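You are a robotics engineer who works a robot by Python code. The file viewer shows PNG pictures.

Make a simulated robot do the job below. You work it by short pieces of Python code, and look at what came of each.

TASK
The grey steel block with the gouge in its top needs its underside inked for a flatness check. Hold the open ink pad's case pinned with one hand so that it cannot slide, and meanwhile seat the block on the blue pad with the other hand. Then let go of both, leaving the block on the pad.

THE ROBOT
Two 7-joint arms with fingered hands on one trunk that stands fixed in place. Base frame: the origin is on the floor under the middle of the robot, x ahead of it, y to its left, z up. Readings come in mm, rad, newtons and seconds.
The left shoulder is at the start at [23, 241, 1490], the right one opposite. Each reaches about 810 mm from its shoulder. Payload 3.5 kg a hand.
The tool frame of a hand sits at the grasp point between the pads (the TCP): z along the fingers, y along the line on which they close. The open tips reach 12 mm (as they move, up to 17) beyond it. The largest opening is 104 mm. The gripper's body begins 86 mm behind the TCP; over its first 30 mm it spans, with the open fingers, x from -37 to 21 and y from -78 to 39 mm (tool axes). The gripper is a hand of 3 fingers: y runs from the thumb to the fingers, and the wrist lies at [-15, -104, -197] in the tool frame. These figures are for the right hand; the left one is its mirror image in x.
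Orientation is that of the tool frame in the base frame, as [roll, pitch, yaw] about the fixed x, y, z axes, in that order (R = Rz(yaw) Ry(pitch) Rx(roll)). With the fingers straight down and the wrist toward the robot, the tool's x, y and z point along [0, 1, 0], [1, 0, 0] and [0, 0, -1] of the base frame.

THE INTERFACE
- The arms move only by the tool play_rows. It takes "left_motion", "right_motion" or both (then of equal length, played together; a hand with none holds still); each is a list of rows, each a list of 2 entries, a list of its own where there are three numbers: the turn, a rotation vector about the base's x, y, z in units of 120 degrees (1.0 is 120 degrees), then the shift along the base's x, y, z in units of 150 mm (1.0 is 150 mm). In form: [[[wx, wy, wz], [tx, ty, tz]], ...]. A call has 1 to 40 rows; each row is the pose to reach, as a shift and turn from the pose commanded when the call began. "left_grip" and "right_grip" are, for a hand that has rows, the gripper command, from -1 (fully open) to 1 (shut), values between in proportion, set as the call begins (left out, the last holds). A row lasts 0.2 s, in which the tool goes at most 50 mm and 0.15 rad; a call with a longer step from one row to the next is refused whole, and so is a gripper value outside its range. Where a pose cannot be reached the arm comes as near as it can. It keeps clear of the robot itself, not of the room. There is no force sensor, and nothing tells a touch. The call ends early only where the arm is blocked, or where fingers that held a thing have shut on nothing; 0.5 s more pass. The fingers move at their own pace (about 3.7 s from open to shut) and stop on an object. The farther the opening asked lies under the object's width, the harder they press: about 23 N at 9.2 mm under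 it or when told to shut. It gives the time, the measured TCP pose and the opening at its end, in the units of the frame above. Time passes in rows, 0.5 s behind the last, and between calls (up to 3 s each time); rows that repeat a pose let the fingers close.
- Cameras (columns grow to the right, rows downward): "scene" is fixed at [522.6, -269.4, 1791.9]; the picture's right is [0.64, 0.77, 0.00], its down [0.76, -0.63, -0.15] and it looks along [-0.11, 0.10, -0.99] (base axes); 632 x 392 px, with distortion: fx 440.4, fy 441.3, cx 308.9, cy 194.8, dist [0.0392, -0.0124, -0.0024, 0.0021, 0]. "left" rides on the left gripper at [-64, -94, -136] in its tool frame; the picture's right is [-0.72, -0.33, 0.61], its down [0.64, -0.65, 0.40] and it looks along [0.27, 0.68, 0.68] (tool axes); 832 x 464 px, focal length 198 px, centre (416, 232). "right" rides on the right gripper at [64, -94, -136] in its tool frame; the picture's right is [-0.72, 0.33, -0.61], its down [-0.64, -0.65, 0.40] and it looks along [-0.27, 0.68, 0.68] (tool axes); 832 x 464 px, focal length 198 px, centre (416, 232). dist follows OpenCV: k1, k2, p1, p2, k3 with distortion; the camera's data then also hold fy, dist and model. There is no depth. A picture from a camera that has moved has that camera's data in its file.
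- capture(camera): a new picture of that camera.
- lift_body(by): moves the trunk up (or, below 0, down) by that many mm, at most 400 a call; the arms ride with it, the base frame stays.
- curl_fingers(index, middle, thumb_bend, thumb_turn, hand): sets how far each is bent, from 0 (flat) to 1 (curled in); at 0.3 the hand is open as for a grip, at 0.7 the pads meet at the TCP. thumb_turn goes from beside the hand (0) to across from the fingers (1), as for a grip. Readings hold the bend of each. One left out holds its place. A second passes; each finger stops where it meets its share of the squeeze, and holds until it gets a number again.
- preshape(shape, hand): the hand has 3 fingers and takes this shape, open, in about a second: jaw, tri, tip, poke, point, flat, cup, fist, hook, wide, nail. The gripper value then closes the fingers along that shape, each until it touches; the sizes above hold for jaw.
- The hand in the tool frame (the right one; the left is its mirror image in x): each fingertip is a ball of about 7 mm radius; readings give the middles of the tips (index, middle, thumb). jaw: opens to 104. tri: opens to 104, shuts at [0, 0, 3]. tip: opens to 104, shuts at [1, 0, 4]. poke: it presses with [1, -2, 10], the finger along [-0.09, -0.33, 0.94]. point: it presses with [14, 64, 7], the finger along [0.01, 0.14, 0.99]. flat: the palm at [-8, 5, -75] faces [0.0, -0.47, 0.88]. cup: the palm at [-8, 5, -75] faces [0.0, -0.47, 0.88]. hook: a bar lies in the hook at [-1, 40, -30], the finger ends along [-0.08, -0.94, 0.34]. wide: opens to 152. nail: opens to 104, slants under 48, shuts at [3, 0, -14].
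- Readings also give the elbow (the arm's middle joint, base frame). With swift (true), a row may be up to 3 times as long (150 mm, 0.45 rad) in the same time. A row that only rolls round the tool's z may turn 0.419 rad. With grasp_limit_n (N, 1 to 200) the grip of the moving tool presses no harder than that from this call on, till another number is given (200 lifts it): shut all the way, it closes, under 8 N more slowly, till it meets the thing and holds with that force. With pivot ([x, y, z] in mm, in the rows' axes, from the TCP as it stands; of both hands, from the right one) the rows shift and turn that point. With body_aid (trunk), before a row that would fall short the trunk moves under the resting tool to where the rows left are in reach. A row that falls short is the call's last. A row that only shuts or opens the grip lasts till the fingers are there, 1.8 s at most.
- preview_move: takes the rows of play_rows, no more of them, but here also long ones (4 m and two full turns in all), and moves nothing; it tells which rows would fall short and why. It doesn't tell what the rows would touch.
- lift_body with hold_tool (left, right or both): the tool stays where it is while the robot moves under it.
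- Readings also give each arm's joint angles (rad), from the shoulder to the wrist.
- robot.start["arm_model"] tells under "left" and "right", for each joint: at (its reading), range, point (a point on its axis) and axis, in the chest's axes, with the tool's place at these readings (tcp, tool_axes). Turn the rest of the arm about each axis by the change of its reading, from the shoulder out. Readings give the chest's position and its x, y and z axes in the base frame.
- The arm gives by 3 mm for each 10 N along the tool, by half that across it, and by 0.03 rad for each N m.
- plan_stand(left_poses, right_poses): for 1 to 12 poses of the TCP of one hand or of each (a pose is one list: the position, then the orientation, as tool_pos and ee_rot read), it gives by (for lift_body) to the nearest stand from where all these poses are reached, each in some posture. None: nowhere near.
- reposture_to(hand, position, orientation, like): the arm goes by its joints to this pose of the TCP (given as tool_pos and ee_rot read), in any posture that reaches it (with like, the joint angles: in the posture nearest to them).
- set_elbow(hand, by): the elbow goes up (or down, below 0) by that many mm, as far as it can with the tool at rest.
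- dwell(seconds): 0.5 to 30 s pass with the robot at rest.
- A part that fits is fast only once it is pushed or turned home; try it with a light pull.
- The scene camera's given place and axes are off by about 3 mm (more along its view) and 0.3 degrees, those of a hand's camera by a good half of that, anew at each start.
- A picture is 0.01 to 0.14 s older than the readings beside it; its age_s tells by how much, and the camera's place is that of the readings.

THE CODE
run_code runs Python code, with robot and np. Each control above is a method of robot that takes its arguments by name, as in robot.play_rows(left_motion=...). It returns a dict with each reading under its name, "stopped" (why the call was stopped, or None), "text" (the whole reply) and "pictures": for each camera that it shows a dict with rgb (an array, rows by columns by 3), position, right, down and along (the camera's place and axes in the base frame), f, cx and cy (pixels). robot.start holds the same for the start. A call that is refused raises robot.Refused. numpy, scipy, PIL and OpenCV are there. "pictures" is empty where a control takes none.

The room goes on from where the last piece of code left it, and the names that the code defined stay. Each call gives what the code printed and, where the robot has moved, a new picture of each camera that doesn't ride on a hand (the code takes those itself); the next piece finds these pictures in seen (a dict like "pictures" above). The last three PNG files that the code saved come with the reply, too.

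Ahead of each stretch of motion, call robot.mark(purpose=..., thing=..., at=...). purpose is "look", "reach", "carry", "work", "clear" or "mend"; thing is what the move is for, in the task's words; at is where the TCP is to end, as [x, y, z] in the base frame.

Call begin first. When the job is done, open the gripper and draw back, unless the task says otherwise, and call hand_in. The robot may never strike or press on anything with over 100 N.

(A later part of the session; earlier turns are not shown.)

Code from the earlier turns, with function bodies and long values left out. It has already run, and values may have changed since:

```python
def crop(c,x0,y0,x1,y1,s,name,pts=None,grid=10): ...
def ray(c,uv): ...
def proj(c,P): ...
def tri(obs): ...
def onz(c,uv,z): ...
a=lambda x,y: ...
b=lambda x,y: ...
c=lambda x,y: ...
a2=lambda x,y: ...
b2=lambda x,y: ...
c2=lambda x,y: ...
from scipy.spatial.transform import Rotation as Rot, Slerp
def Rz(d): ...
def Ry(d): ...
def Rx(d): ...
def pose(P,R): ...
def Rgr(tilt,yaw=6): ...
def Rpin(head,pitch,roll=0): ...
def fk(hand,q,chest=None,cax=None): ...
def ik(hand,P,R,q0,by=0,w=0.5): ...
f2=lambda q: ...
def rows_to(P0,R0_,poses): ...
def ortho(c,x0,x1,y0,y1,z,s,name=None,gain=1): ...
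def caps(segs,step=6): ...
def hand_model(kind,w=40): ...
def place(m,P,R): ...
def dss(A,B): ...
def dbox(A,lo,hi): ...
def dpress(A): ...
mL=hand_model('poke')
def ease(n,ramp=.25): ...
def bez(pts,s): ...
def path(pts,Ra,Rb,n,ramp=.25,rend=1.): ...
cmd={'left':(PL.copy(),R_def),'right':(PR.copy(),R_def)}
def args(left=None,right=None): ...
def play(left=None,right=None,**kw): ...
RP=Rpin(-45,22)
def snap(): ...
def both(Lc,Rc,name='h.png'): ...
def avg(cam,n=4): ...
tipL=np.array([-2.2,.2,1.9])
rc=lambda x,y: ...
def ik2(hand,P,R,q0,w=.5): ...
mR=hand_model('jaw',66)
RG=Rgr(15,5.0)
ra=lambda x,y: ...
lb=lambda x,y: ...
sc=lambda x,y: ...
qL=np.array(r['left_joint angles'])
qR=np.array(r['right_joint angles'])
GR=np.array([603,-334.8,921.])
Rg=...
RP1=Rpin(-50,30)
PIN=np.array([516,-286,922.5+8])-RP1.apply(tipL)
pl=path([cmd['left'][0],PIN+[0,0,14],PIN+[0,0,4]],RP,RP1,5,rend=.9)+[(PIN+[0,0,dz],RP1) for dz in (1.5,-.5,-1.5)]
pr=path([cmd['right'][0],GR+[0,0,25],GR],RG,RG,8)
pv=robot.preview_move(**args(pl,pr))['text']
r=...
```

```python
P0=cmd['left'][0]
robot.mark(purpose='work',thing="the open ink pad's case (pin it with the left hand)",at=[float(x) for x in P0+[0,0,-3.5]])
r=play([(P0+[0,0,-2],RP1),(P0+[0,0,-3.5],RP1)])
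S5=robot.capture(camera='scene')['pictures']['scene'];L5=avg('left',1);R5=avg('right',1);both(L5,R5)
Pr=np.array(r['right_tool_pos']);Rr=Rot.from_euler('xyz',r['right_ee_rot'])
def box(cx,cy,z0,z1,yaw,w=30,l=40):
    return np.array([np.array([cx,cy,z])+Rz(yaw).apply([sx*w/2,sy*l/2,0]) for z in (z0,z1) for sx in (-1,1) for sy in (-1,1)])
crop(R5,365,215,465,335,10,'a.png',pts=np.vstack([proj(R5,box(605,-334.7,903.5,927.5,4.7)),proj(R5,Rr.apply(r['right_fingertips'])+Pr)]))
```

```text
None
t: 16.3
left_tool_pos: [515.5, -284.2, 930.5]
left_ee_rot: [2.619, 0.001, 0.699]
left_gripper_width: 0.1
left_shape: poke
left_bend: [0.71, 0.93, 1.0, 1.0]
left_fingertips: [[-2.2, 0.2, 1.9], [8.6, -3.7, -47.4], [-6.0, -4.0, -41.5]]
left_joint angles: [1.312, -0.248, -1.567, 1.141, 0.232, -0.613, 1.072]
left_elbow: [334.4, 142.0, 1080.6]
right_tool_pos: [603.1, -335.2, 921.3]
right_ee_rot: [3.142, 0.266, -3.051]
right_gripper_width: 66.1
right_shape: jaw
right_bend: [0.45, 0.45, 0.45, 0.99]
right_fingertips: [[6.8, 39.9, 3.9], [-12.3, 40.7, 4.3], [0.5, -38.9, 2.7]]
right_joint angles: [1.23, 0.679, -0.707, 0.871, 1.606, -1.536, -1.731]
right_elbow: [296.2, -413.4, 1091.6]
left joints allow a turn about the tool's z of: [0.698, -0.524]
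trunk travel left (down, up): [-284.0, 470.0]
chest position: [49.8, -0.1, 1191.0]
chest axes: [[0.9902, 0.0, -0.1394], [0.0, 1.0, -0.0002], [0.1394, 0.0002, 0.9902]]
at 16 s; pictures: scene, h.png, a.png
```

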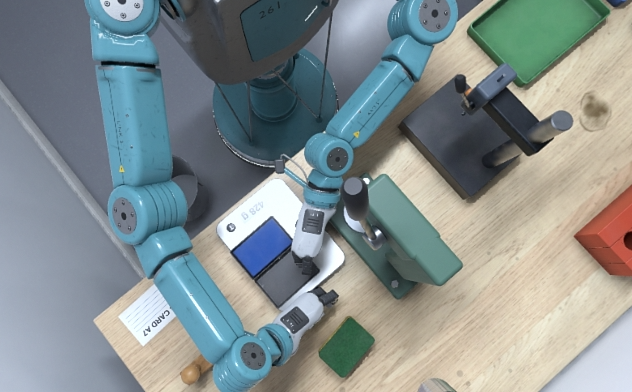

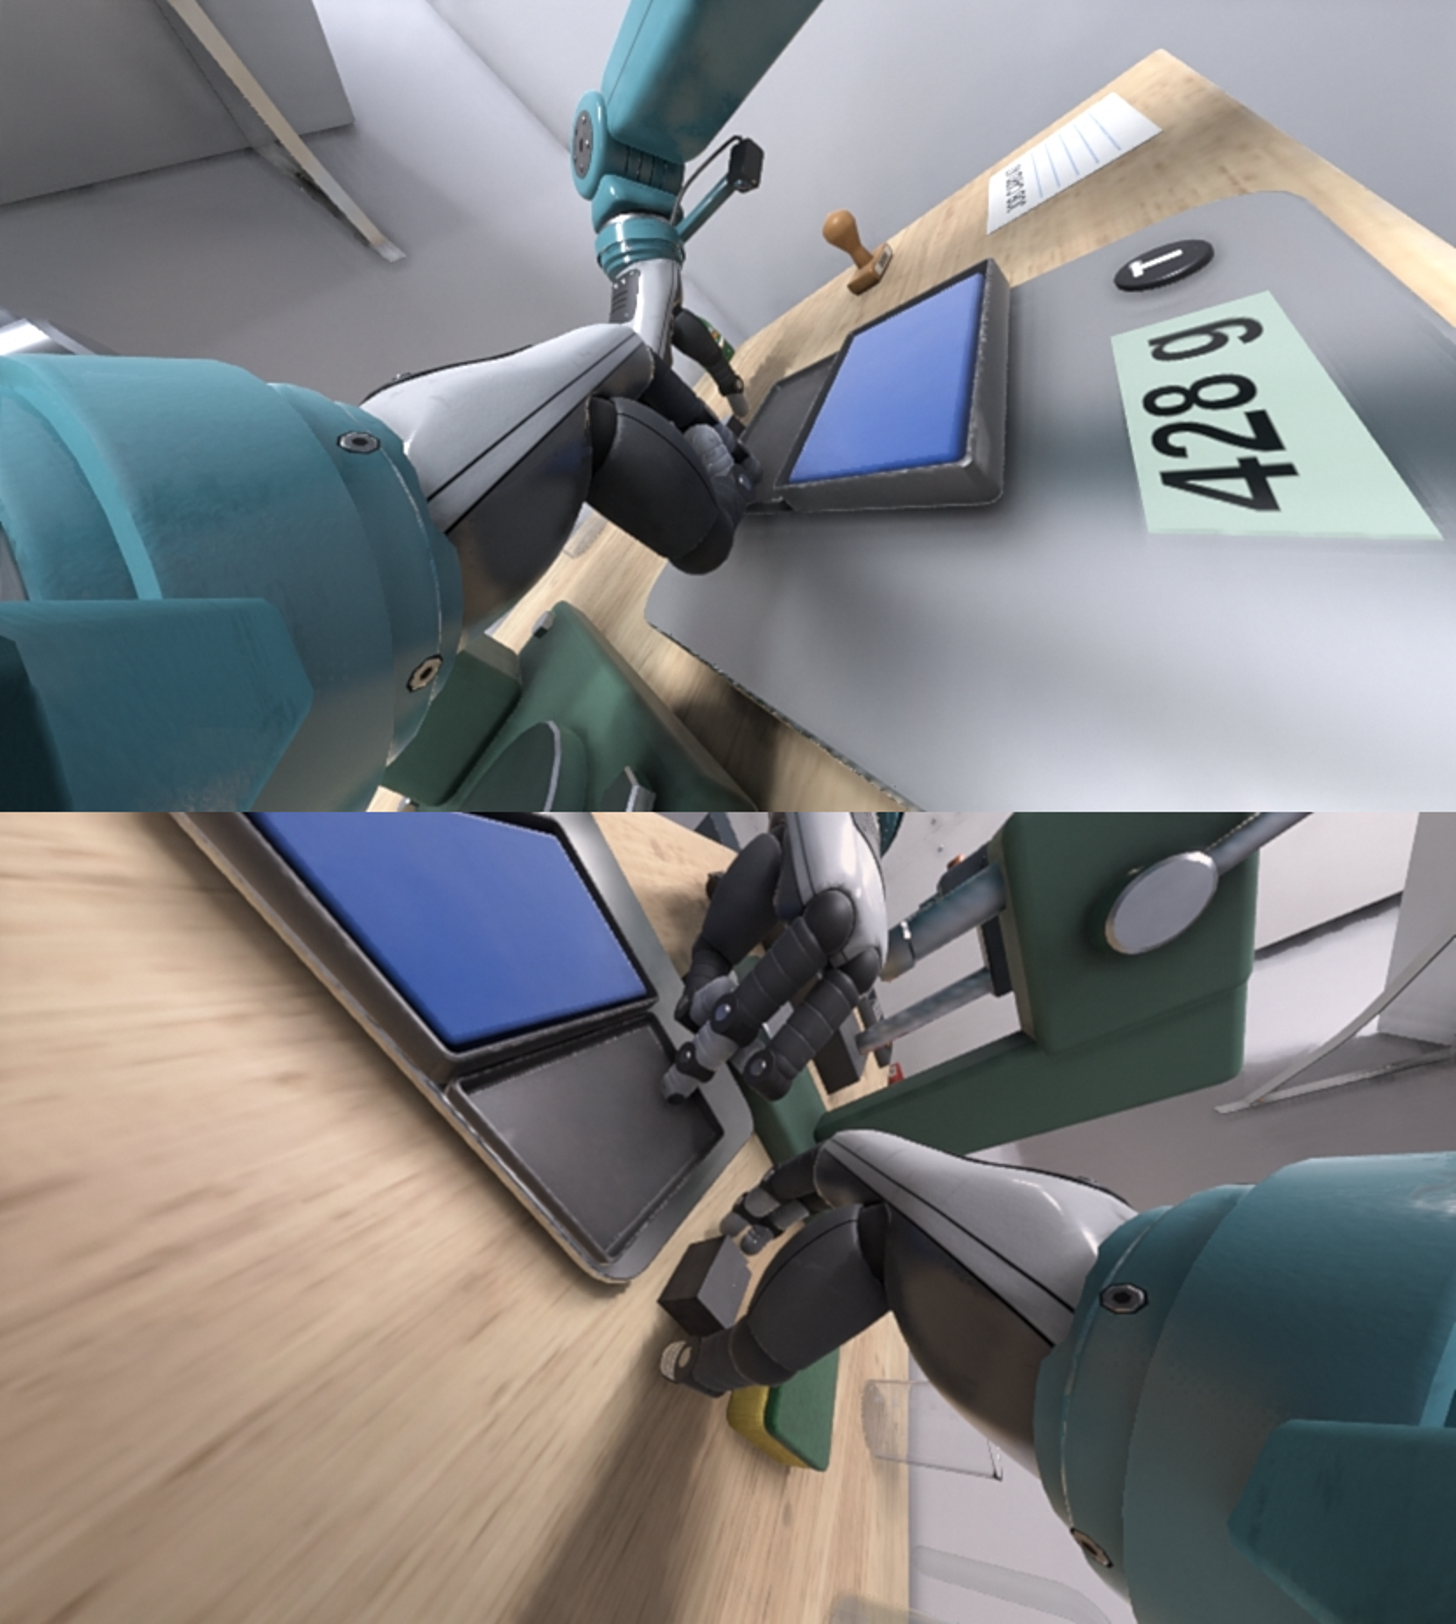

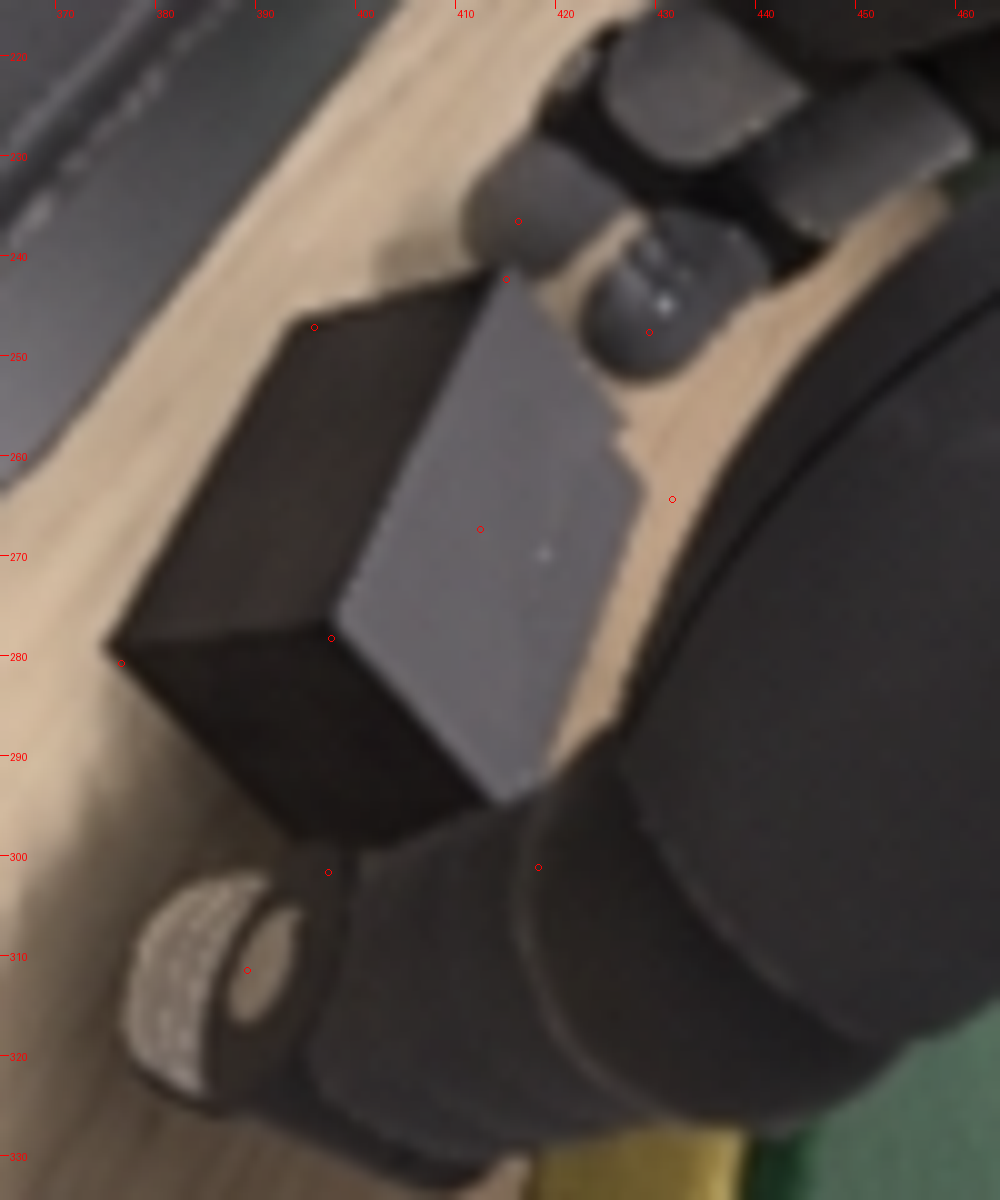

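```python
P0=cmd['left'][0]
robot.mark(purpose='reach',thing="the grey steel block with the gouge",at=[float(x) for x in GR])
n=6
r=play([(P0+[0,0,-4.5*min(1,(i+1)/3)],RP1) for i in range(n)],[cmd['right']]*n,right_grip=1.0)
S6=robot.capture(camera='scene')['pictures']['scene'];L6=avg('left',1);R6=avg('right',2);both(L6,R6)
crop(R6,365,215,465,335,10,'a.png')
```

```text
None
t: 18.0
left_tool_pos: [514.9, -284.2, 929.7]
left_ee_rot: [2.611, 0.001, 0.698]
left_gripper_width: 0.1
left_shape: poke
left_bend: [0.7, 0.93, 1.0, 1.0]
left_fingertips: [[-2.2, 0.2, 1.9], [8.6, -3.7, -47.4], [-6.0, -4.0, -41.5]]
left_joint angles: [1.304, -0.246, -1.564, 1.141, 0.218, -0.606, 1.075]
left_elbow: [332.3, 138.3, 1075.1]
right_tool_pos: [603.6, -335.1, 921.7]
right_ee_rot: [3.14, 0.266, -3.052]
right_gripper_width: 34.4
right_shape: jaw
right_bend: [0.57, 0.57, 0.56, 1.0]
right_fingertips: [[6.1, 22.8, 3.6], [-10.9, 24.6, 4.2], [0.3, -27.3, 2.9]]
right_joint angles: [1.229, 0.679, -0.707, 0.871, 1.607, -1.536, -1.73]
right_elbow: [296.2, -413.4, 1091.6]
left joints allow a turn about the tool's z of: [0.698, -0.524]
right joints allow a turn about the tool's z of: [3.316, -0.524]
trunk travel left (down, up): [-284.0, 470.0]
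chest position: [49.6, 0.1, 1190.9]
chest axes: [[0.9903, -0.0001, -0.1392], [0.0, 1.0, -0.0004], [0.1392, 0.0004, 0.9903]]
at 18 s; pictures: scene, h.png, a.png
```

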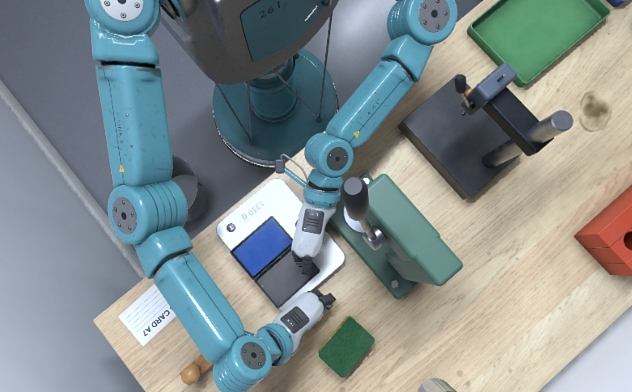

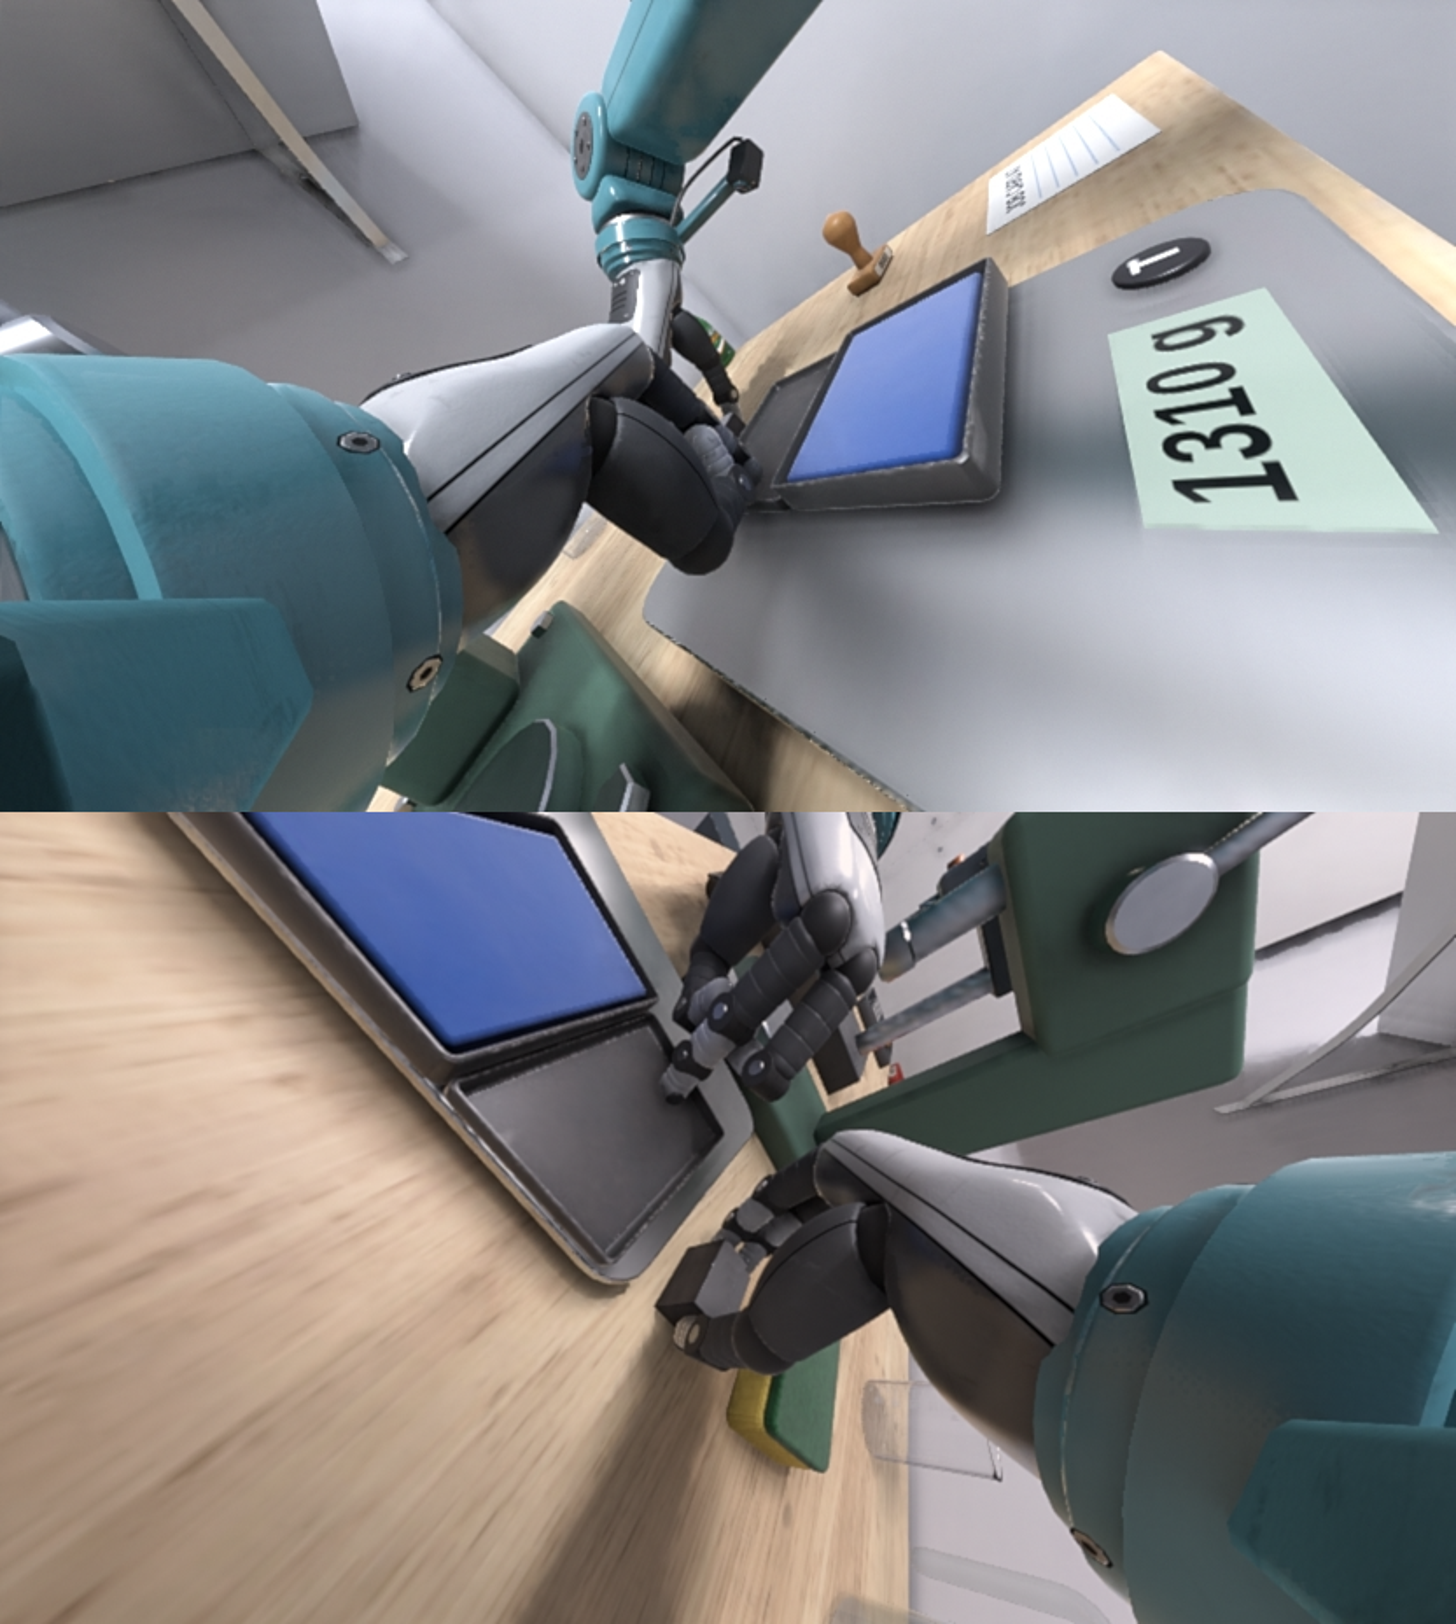

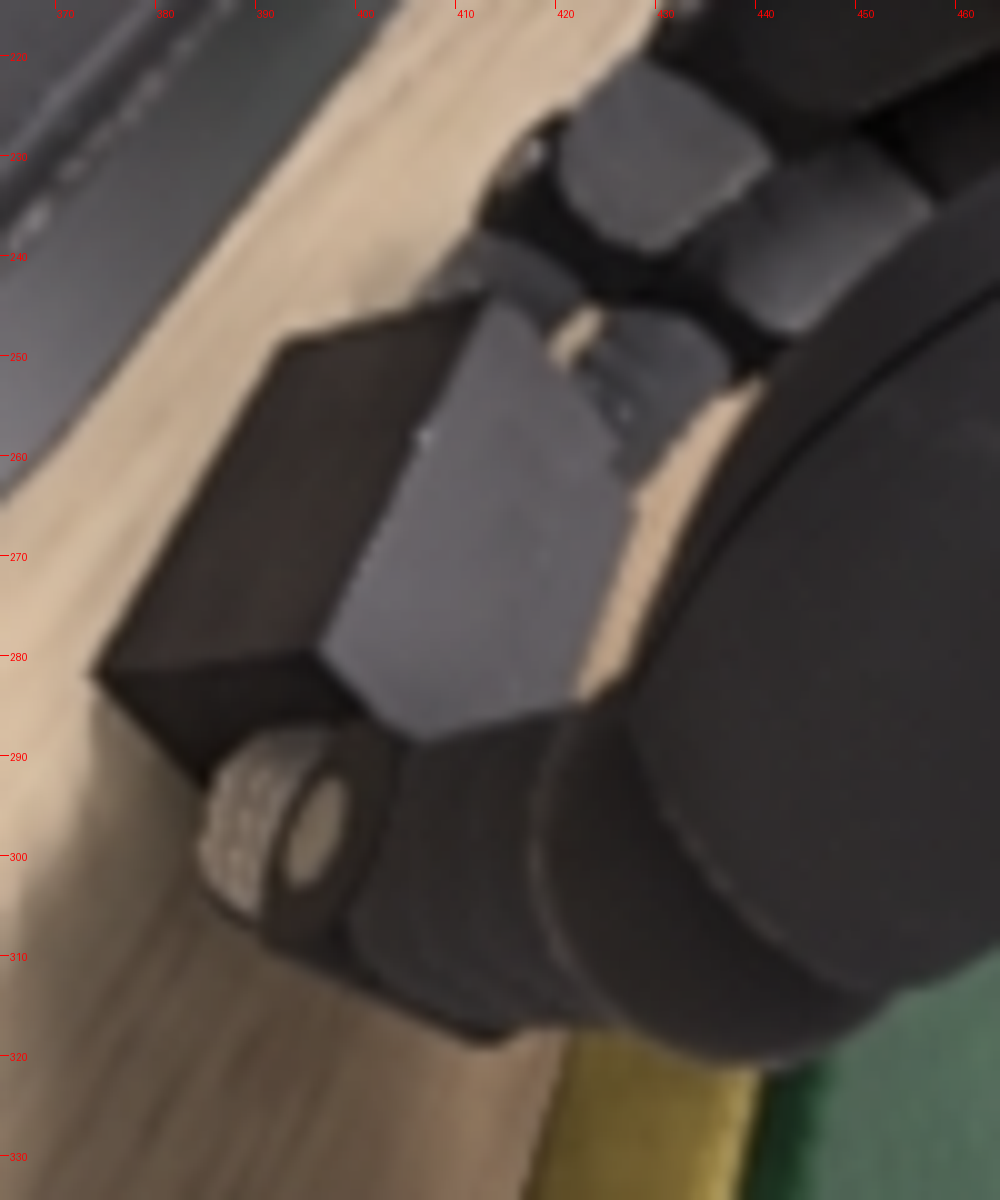

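```python
qR=np.array(r['right_joint angles'])
RG2=Rgr(15,11);PLC=np.array([443,-324,950.3])
AL=place(mL,np.array(r['left_tool_pos']),RP1);mR=hand_model('jaw',38)
pr=path([GR,GR+[2,0,95],(575,-455,985),(450,-440,990),(441,-324,1000),PLC+[0,0,10]],RG,RG2,14)
Bt=RG.inv().apply(box(604,-336.8,903.3,927.3,5)-GR)
q=qR
for P_,R_ in pr:
    A=place(mR,P_,R_);q,e,_=ik2('right',P_,R_,q);B=np.c_[R_.apply(Bt)+P_,np.zeros(8)]
    print(P_,round(dss(A,AL)),round(dss(B,AL)),round(min(dbox(B,(351,-374,900),(568,-206,927)),dbox(B,(408,-377,900),(481,-267,936)))),f2(q))
print(robot.preview_move(**args(None,pr))['text'])
```

```text
[ 603.1 -334.9  924.9] 42 66 19 [ 1.23  0.68 -0.71  0.88  1.61 -1.54 -1.71]
[ 602.9 -336.2  936.3] 44 67 19 [ 1.25  0.69 -0.71  0.89  1.61 -1.56 -1.7 ]
[ 601.  -342.6  954.3] 47 68 20 [ 1.29  0.7  -0.7   0.89  1.62 -1.6  -1.7 ]
[ 592.7 -359.4  973.4] 52 71 30 [ 1.31  0.74 -0.69  0.9   1.63 -1.65 -1.7 ]
[ 577.4 -378.7  984. ] 58 75 39 [ 1.3   0.8  -0.67  0.94  1.66 -1.69 -1.71]
[ 556.2 -394.5  989. ] 63 80 44 [ 1.25  0.88 -0.65  1.03  1.7  -1.71 -1.7 ]
[ 530.8 -402.9  990.8] 67 85 47 [ 1.17  0.97 -0.61  1.17  1.76 -1.71 -1.66]
[ 504.  -401.   990.9] 62 78 39 [ 1.07  1.06 -0.58  1.32  1.83 -1.67 -1.62]
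[ 479.9 -389.2  989.9] 53 69 36 [ 0.98  1.14 -0.55  1.48  1.89 -1.61 -1.57]
[ 461.  -370.3  987.5] 45 60 34 [ 0.9   1.2  -0.53  1.62  1.93 -1.54 -1.51]
[ 448.2 -347.2  982.1] 38 50 28 [ 0.85  1.22 -0.53  1.73  1.94 -1.47 -1.46]
[ 443.4 -330.7  973.6] 30 40 20 [ 0.83  1.22 -0.54  1.78  1.92 -1.43 -1.43]
[ 442.9 -324.5  964.1] 26 38 10 [ 0.81  1.21 -0.55  1.8   1.91 -1.4  -1.43]
[ 443.  -324.   960.3] 26 37 7 [ 0.81  1.21 -0.55  1.79  1.9  -1.4  -1.43]
every row is in reach
right fingertips at the last pose, as now bent (base frame): [[435.0, -303.0, 954.0], [451.0, -299.0, 959.0], [450.0, -351.0, 957.0]]
at 18 s; pictures: scene
```

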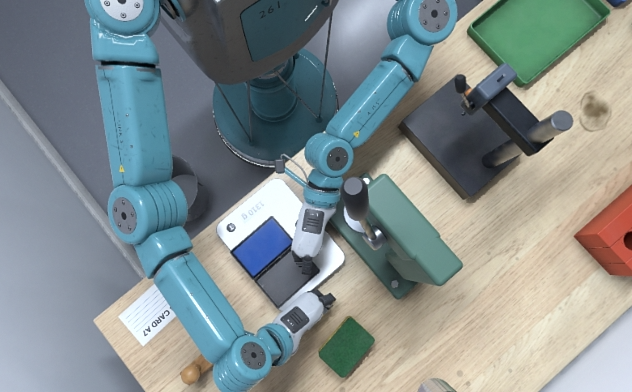

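```python
pr=path([GR,GR+[2,0,95],(575,-435,985),(450,-425,990),(441,-324,1000),PLC+[0,0,10]],RG,RG2,14)
print(min(dss(place(mR,*A),AL) for A in pr))
robot.mark(purpose='carry',thing="the grey steel block, onto the blue pad",at=[float(x) for x in PLC])
r=play(None,pr)
S7=robot.capture(camera='scene')['pictures']['scene'];L7=avg('left',2);R7=avg('right',2);both(L7,R7)
crop(R7,365,215,465,335,10,'a.png');crop(L7,400,120,610,300,7,'b.png')
```

```text
26.044662484218534
None
t: 21.3
left_tool_pos: [515.3, -285.0, 929.3]
left_ee_rot: [2.608, 0.001, 0.698]
left_gripper_width: 0.1
left_shape: poke
left_bend: [0.71, 0.93, 1.0, 1.0]
left_fingertips: [[-2.2, 0.2, 1.9], [8.6, -3.7, -47.4], [-6.0, -4.0, -41.5]]
left_joint angles: [1.306, -0.246, -1.562, 1.141, 0.216, -0.607, 1.075]
left_elbow: [331.9, 140.4, 1074.0]
right_tool_pos: [442.0, -324.7, 960.4]
right_ee_rot: [-3.14, 0.261, -2.952]
right_gripper_width: 30.9
right_shape: jaw
right_bend: [0.58, 0.58, 0.55, 1.0]
right_fingertips: [[6.1, 22.8, 3.6], [-10.7, 22.9, 3.7], [1.0, -25.6, 3.5]]
right_joint angles: [0.785, 1.203, -0.527, 1.796, 1.895, -1.407, -1.431]
right_elbow: [165.0, -517.3, 1103.1]
right joints allow a turn about the tool's z of: [0.873, -2.269]
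trunk travel left (down, up): [-284.0, 470.0]
chest position: [49.7, 0.1, 1190.5]
chest axes: [[0.9902, 0.0, -0.1396], [0.0, 1.0, -0.0003], [0.1396, 0.0003, 0.9902]]
at 21 s; pictures: scene, h.png, a.png, b.png
```

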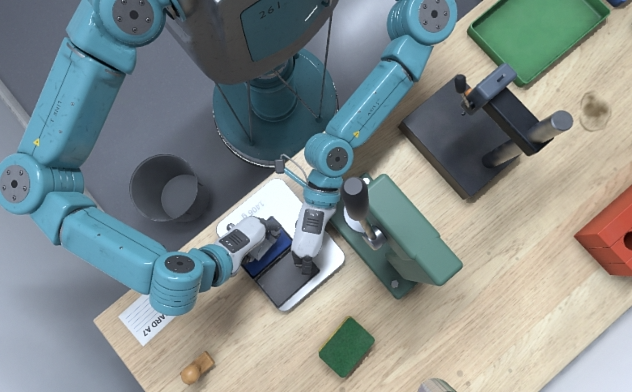

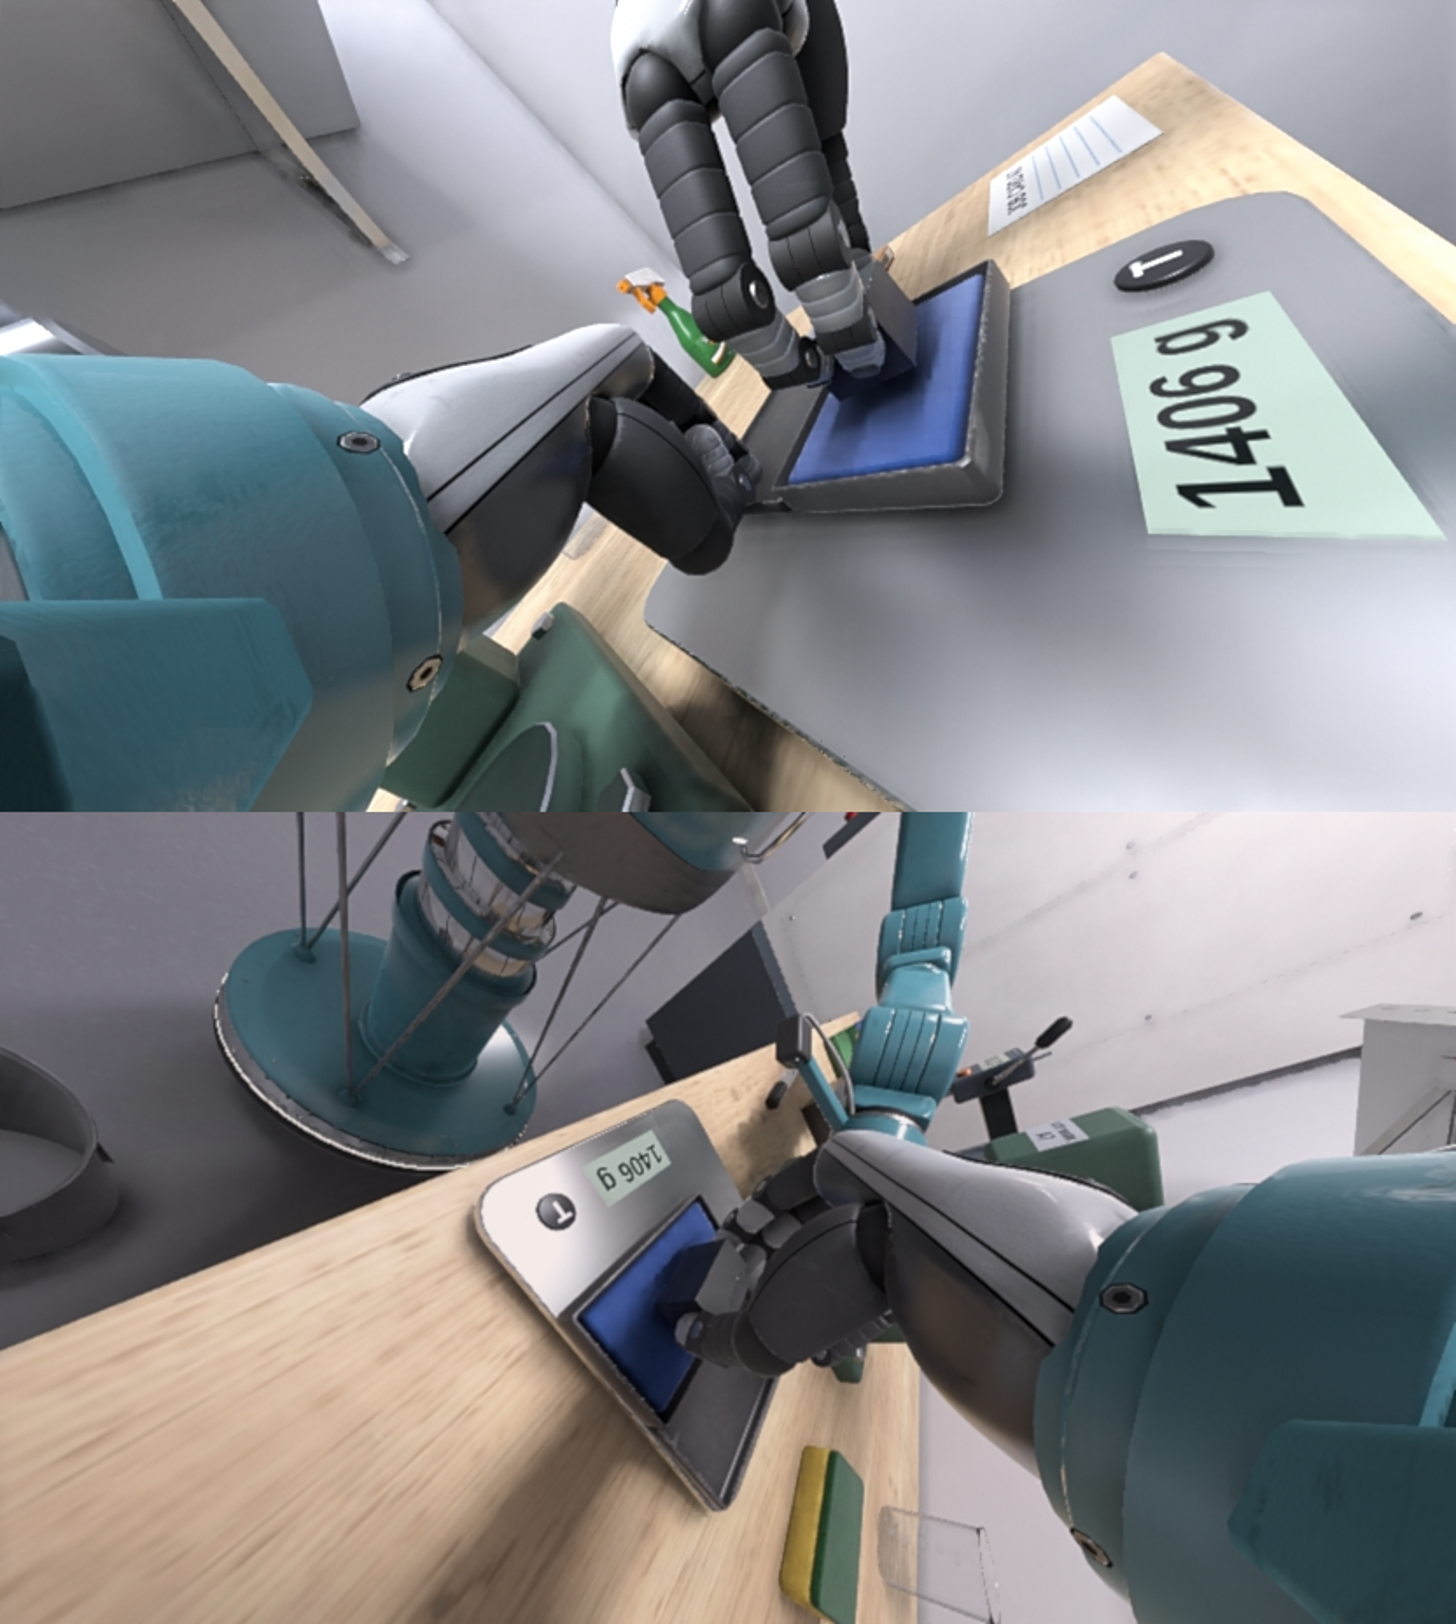

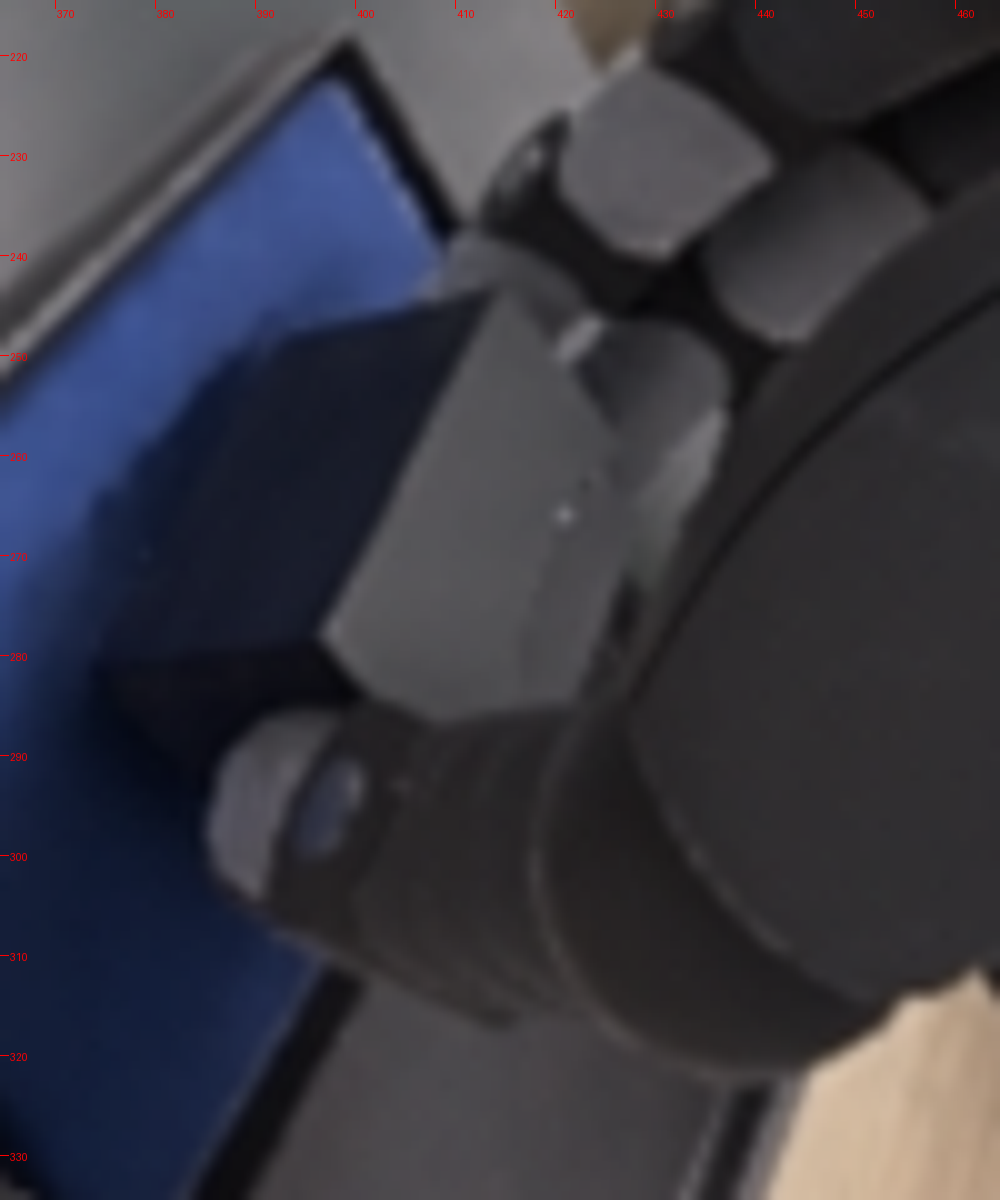

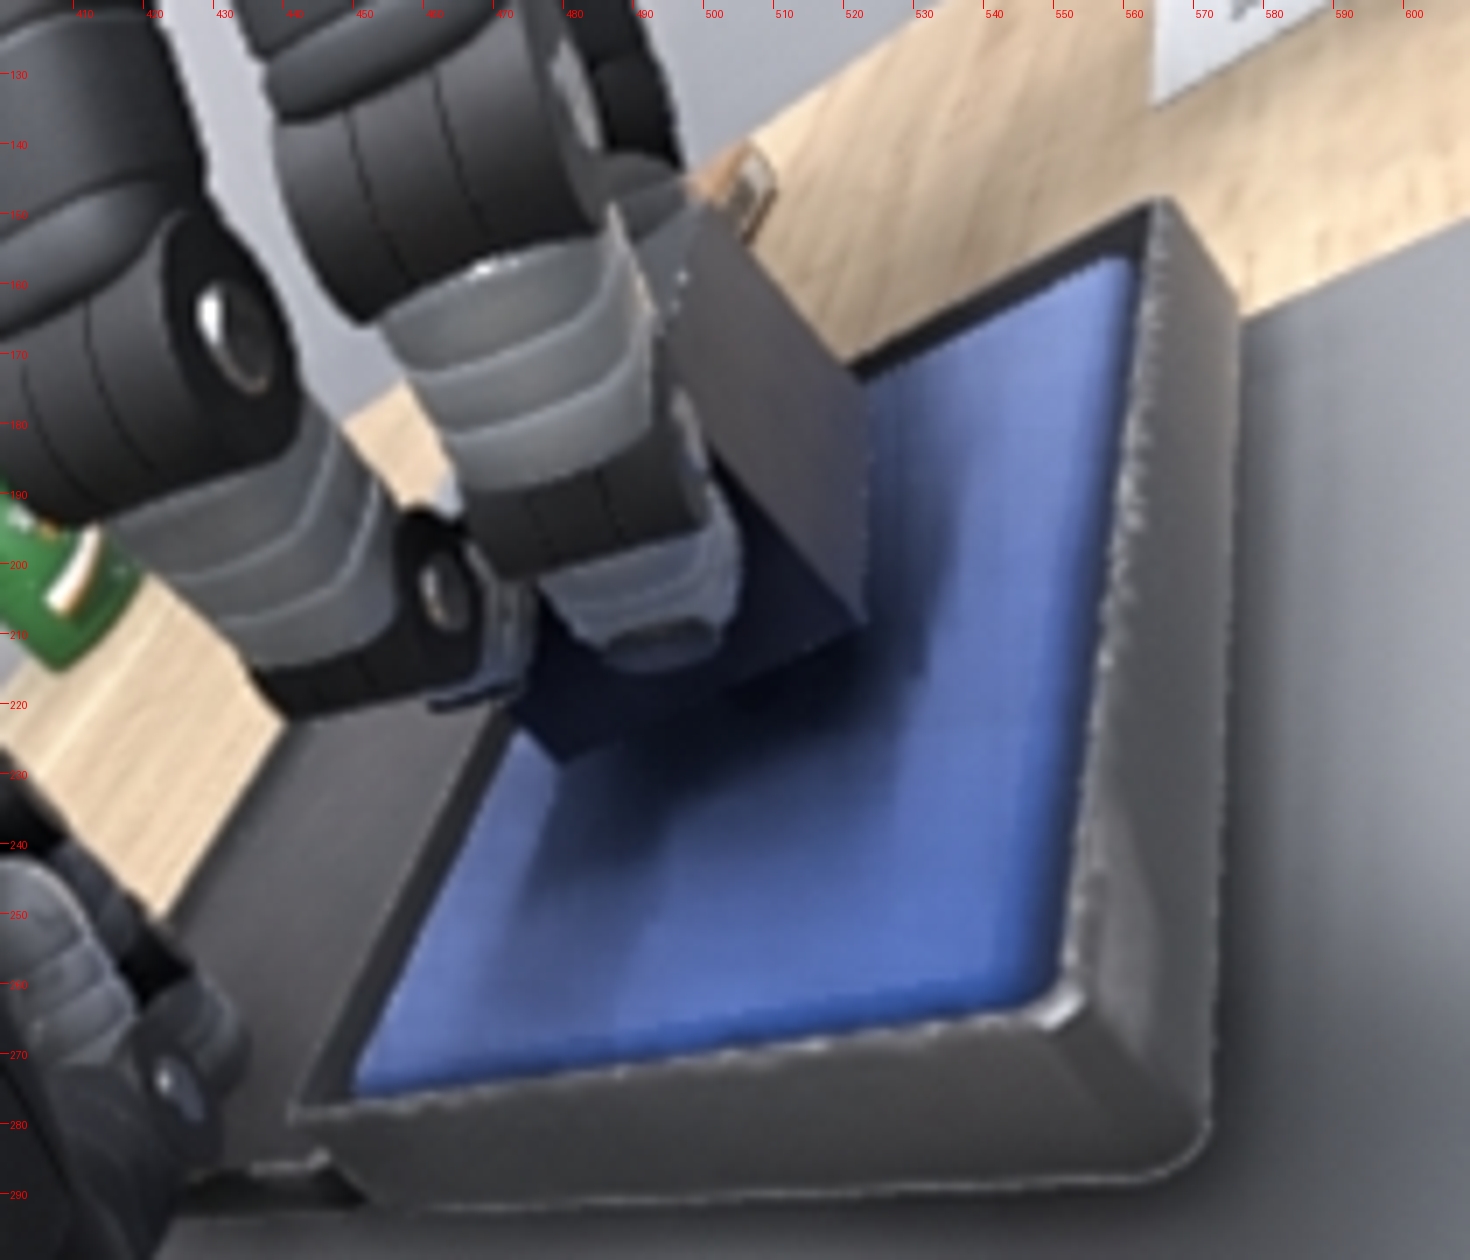

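```python
robot.mark(purpose='carry',thing="the grey steel block, seated on the blue pad",at=[float(x) for x in PLC+[.5,0,-2.5]])
r=play(None,[(PLC+[.5,0,dz],RG2) for dz in (6,2.5,0,-1.5,-2.5)])
S8=robot.capture(camera='scene')['pictures']['scene'];L8=avg('left',2);R8=avg('right',2);both(L8,R8)
crop(L8,400,120,610,300,7,'b.png')
```

```text
None
t: 22.4
left_tool_pos: [515.0, -284.8, 929.1]
left_ee_rot: [2.61, 0.0, 0.698]
left_gripper_width: 0.1
left_shape: poke
left_bend: [0.71, 0.93, 1.0, 1.0]
left_fingertips: [[-2.2, 0.2, 1.9], [8.6, -3.7, -47.4], [-6.0, -4.0, -41.5]]
left_joint angles: [1.304, -0.248, -1.562, 1.14, 0.216, -0.606, 1.075]
left_elbow: [328.9, 139.0, 1073.7]
right_tool_pos: [442.9, -326.0, 951.8]
right_ee_rot: [3.14, 0.266, -2.953]
right_gripper_width: 31.2
right_shape: jaw
right_bend: [0.58, 0.58, 0.55, 1.0]
right_fingertips: [[6.9, 21.8, 3.5], [-10.2, 22.3, 4.4], [0.4, -25.9, 2.6]]
right_joint angles: [0.768, 1.196, -0.531, 1.784, 1.888, -1.391, -1.452]
right_elbow: [165.5, -514.9, 1100.6]
right joints allow a turn about the tool's z of: [0.873, -2.269]
trunk travel left (down, up): [-284.0, 470.0]
chest position: [49.2, 0.0, 1189.2]
chest axes: [[0.9903, -0.0001, -0.139], [0.0, 1.0, -0.0006], [0.139, 0.0006, 0.9903]]
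at 22 s; pictures: scene, h.png, b.png
```

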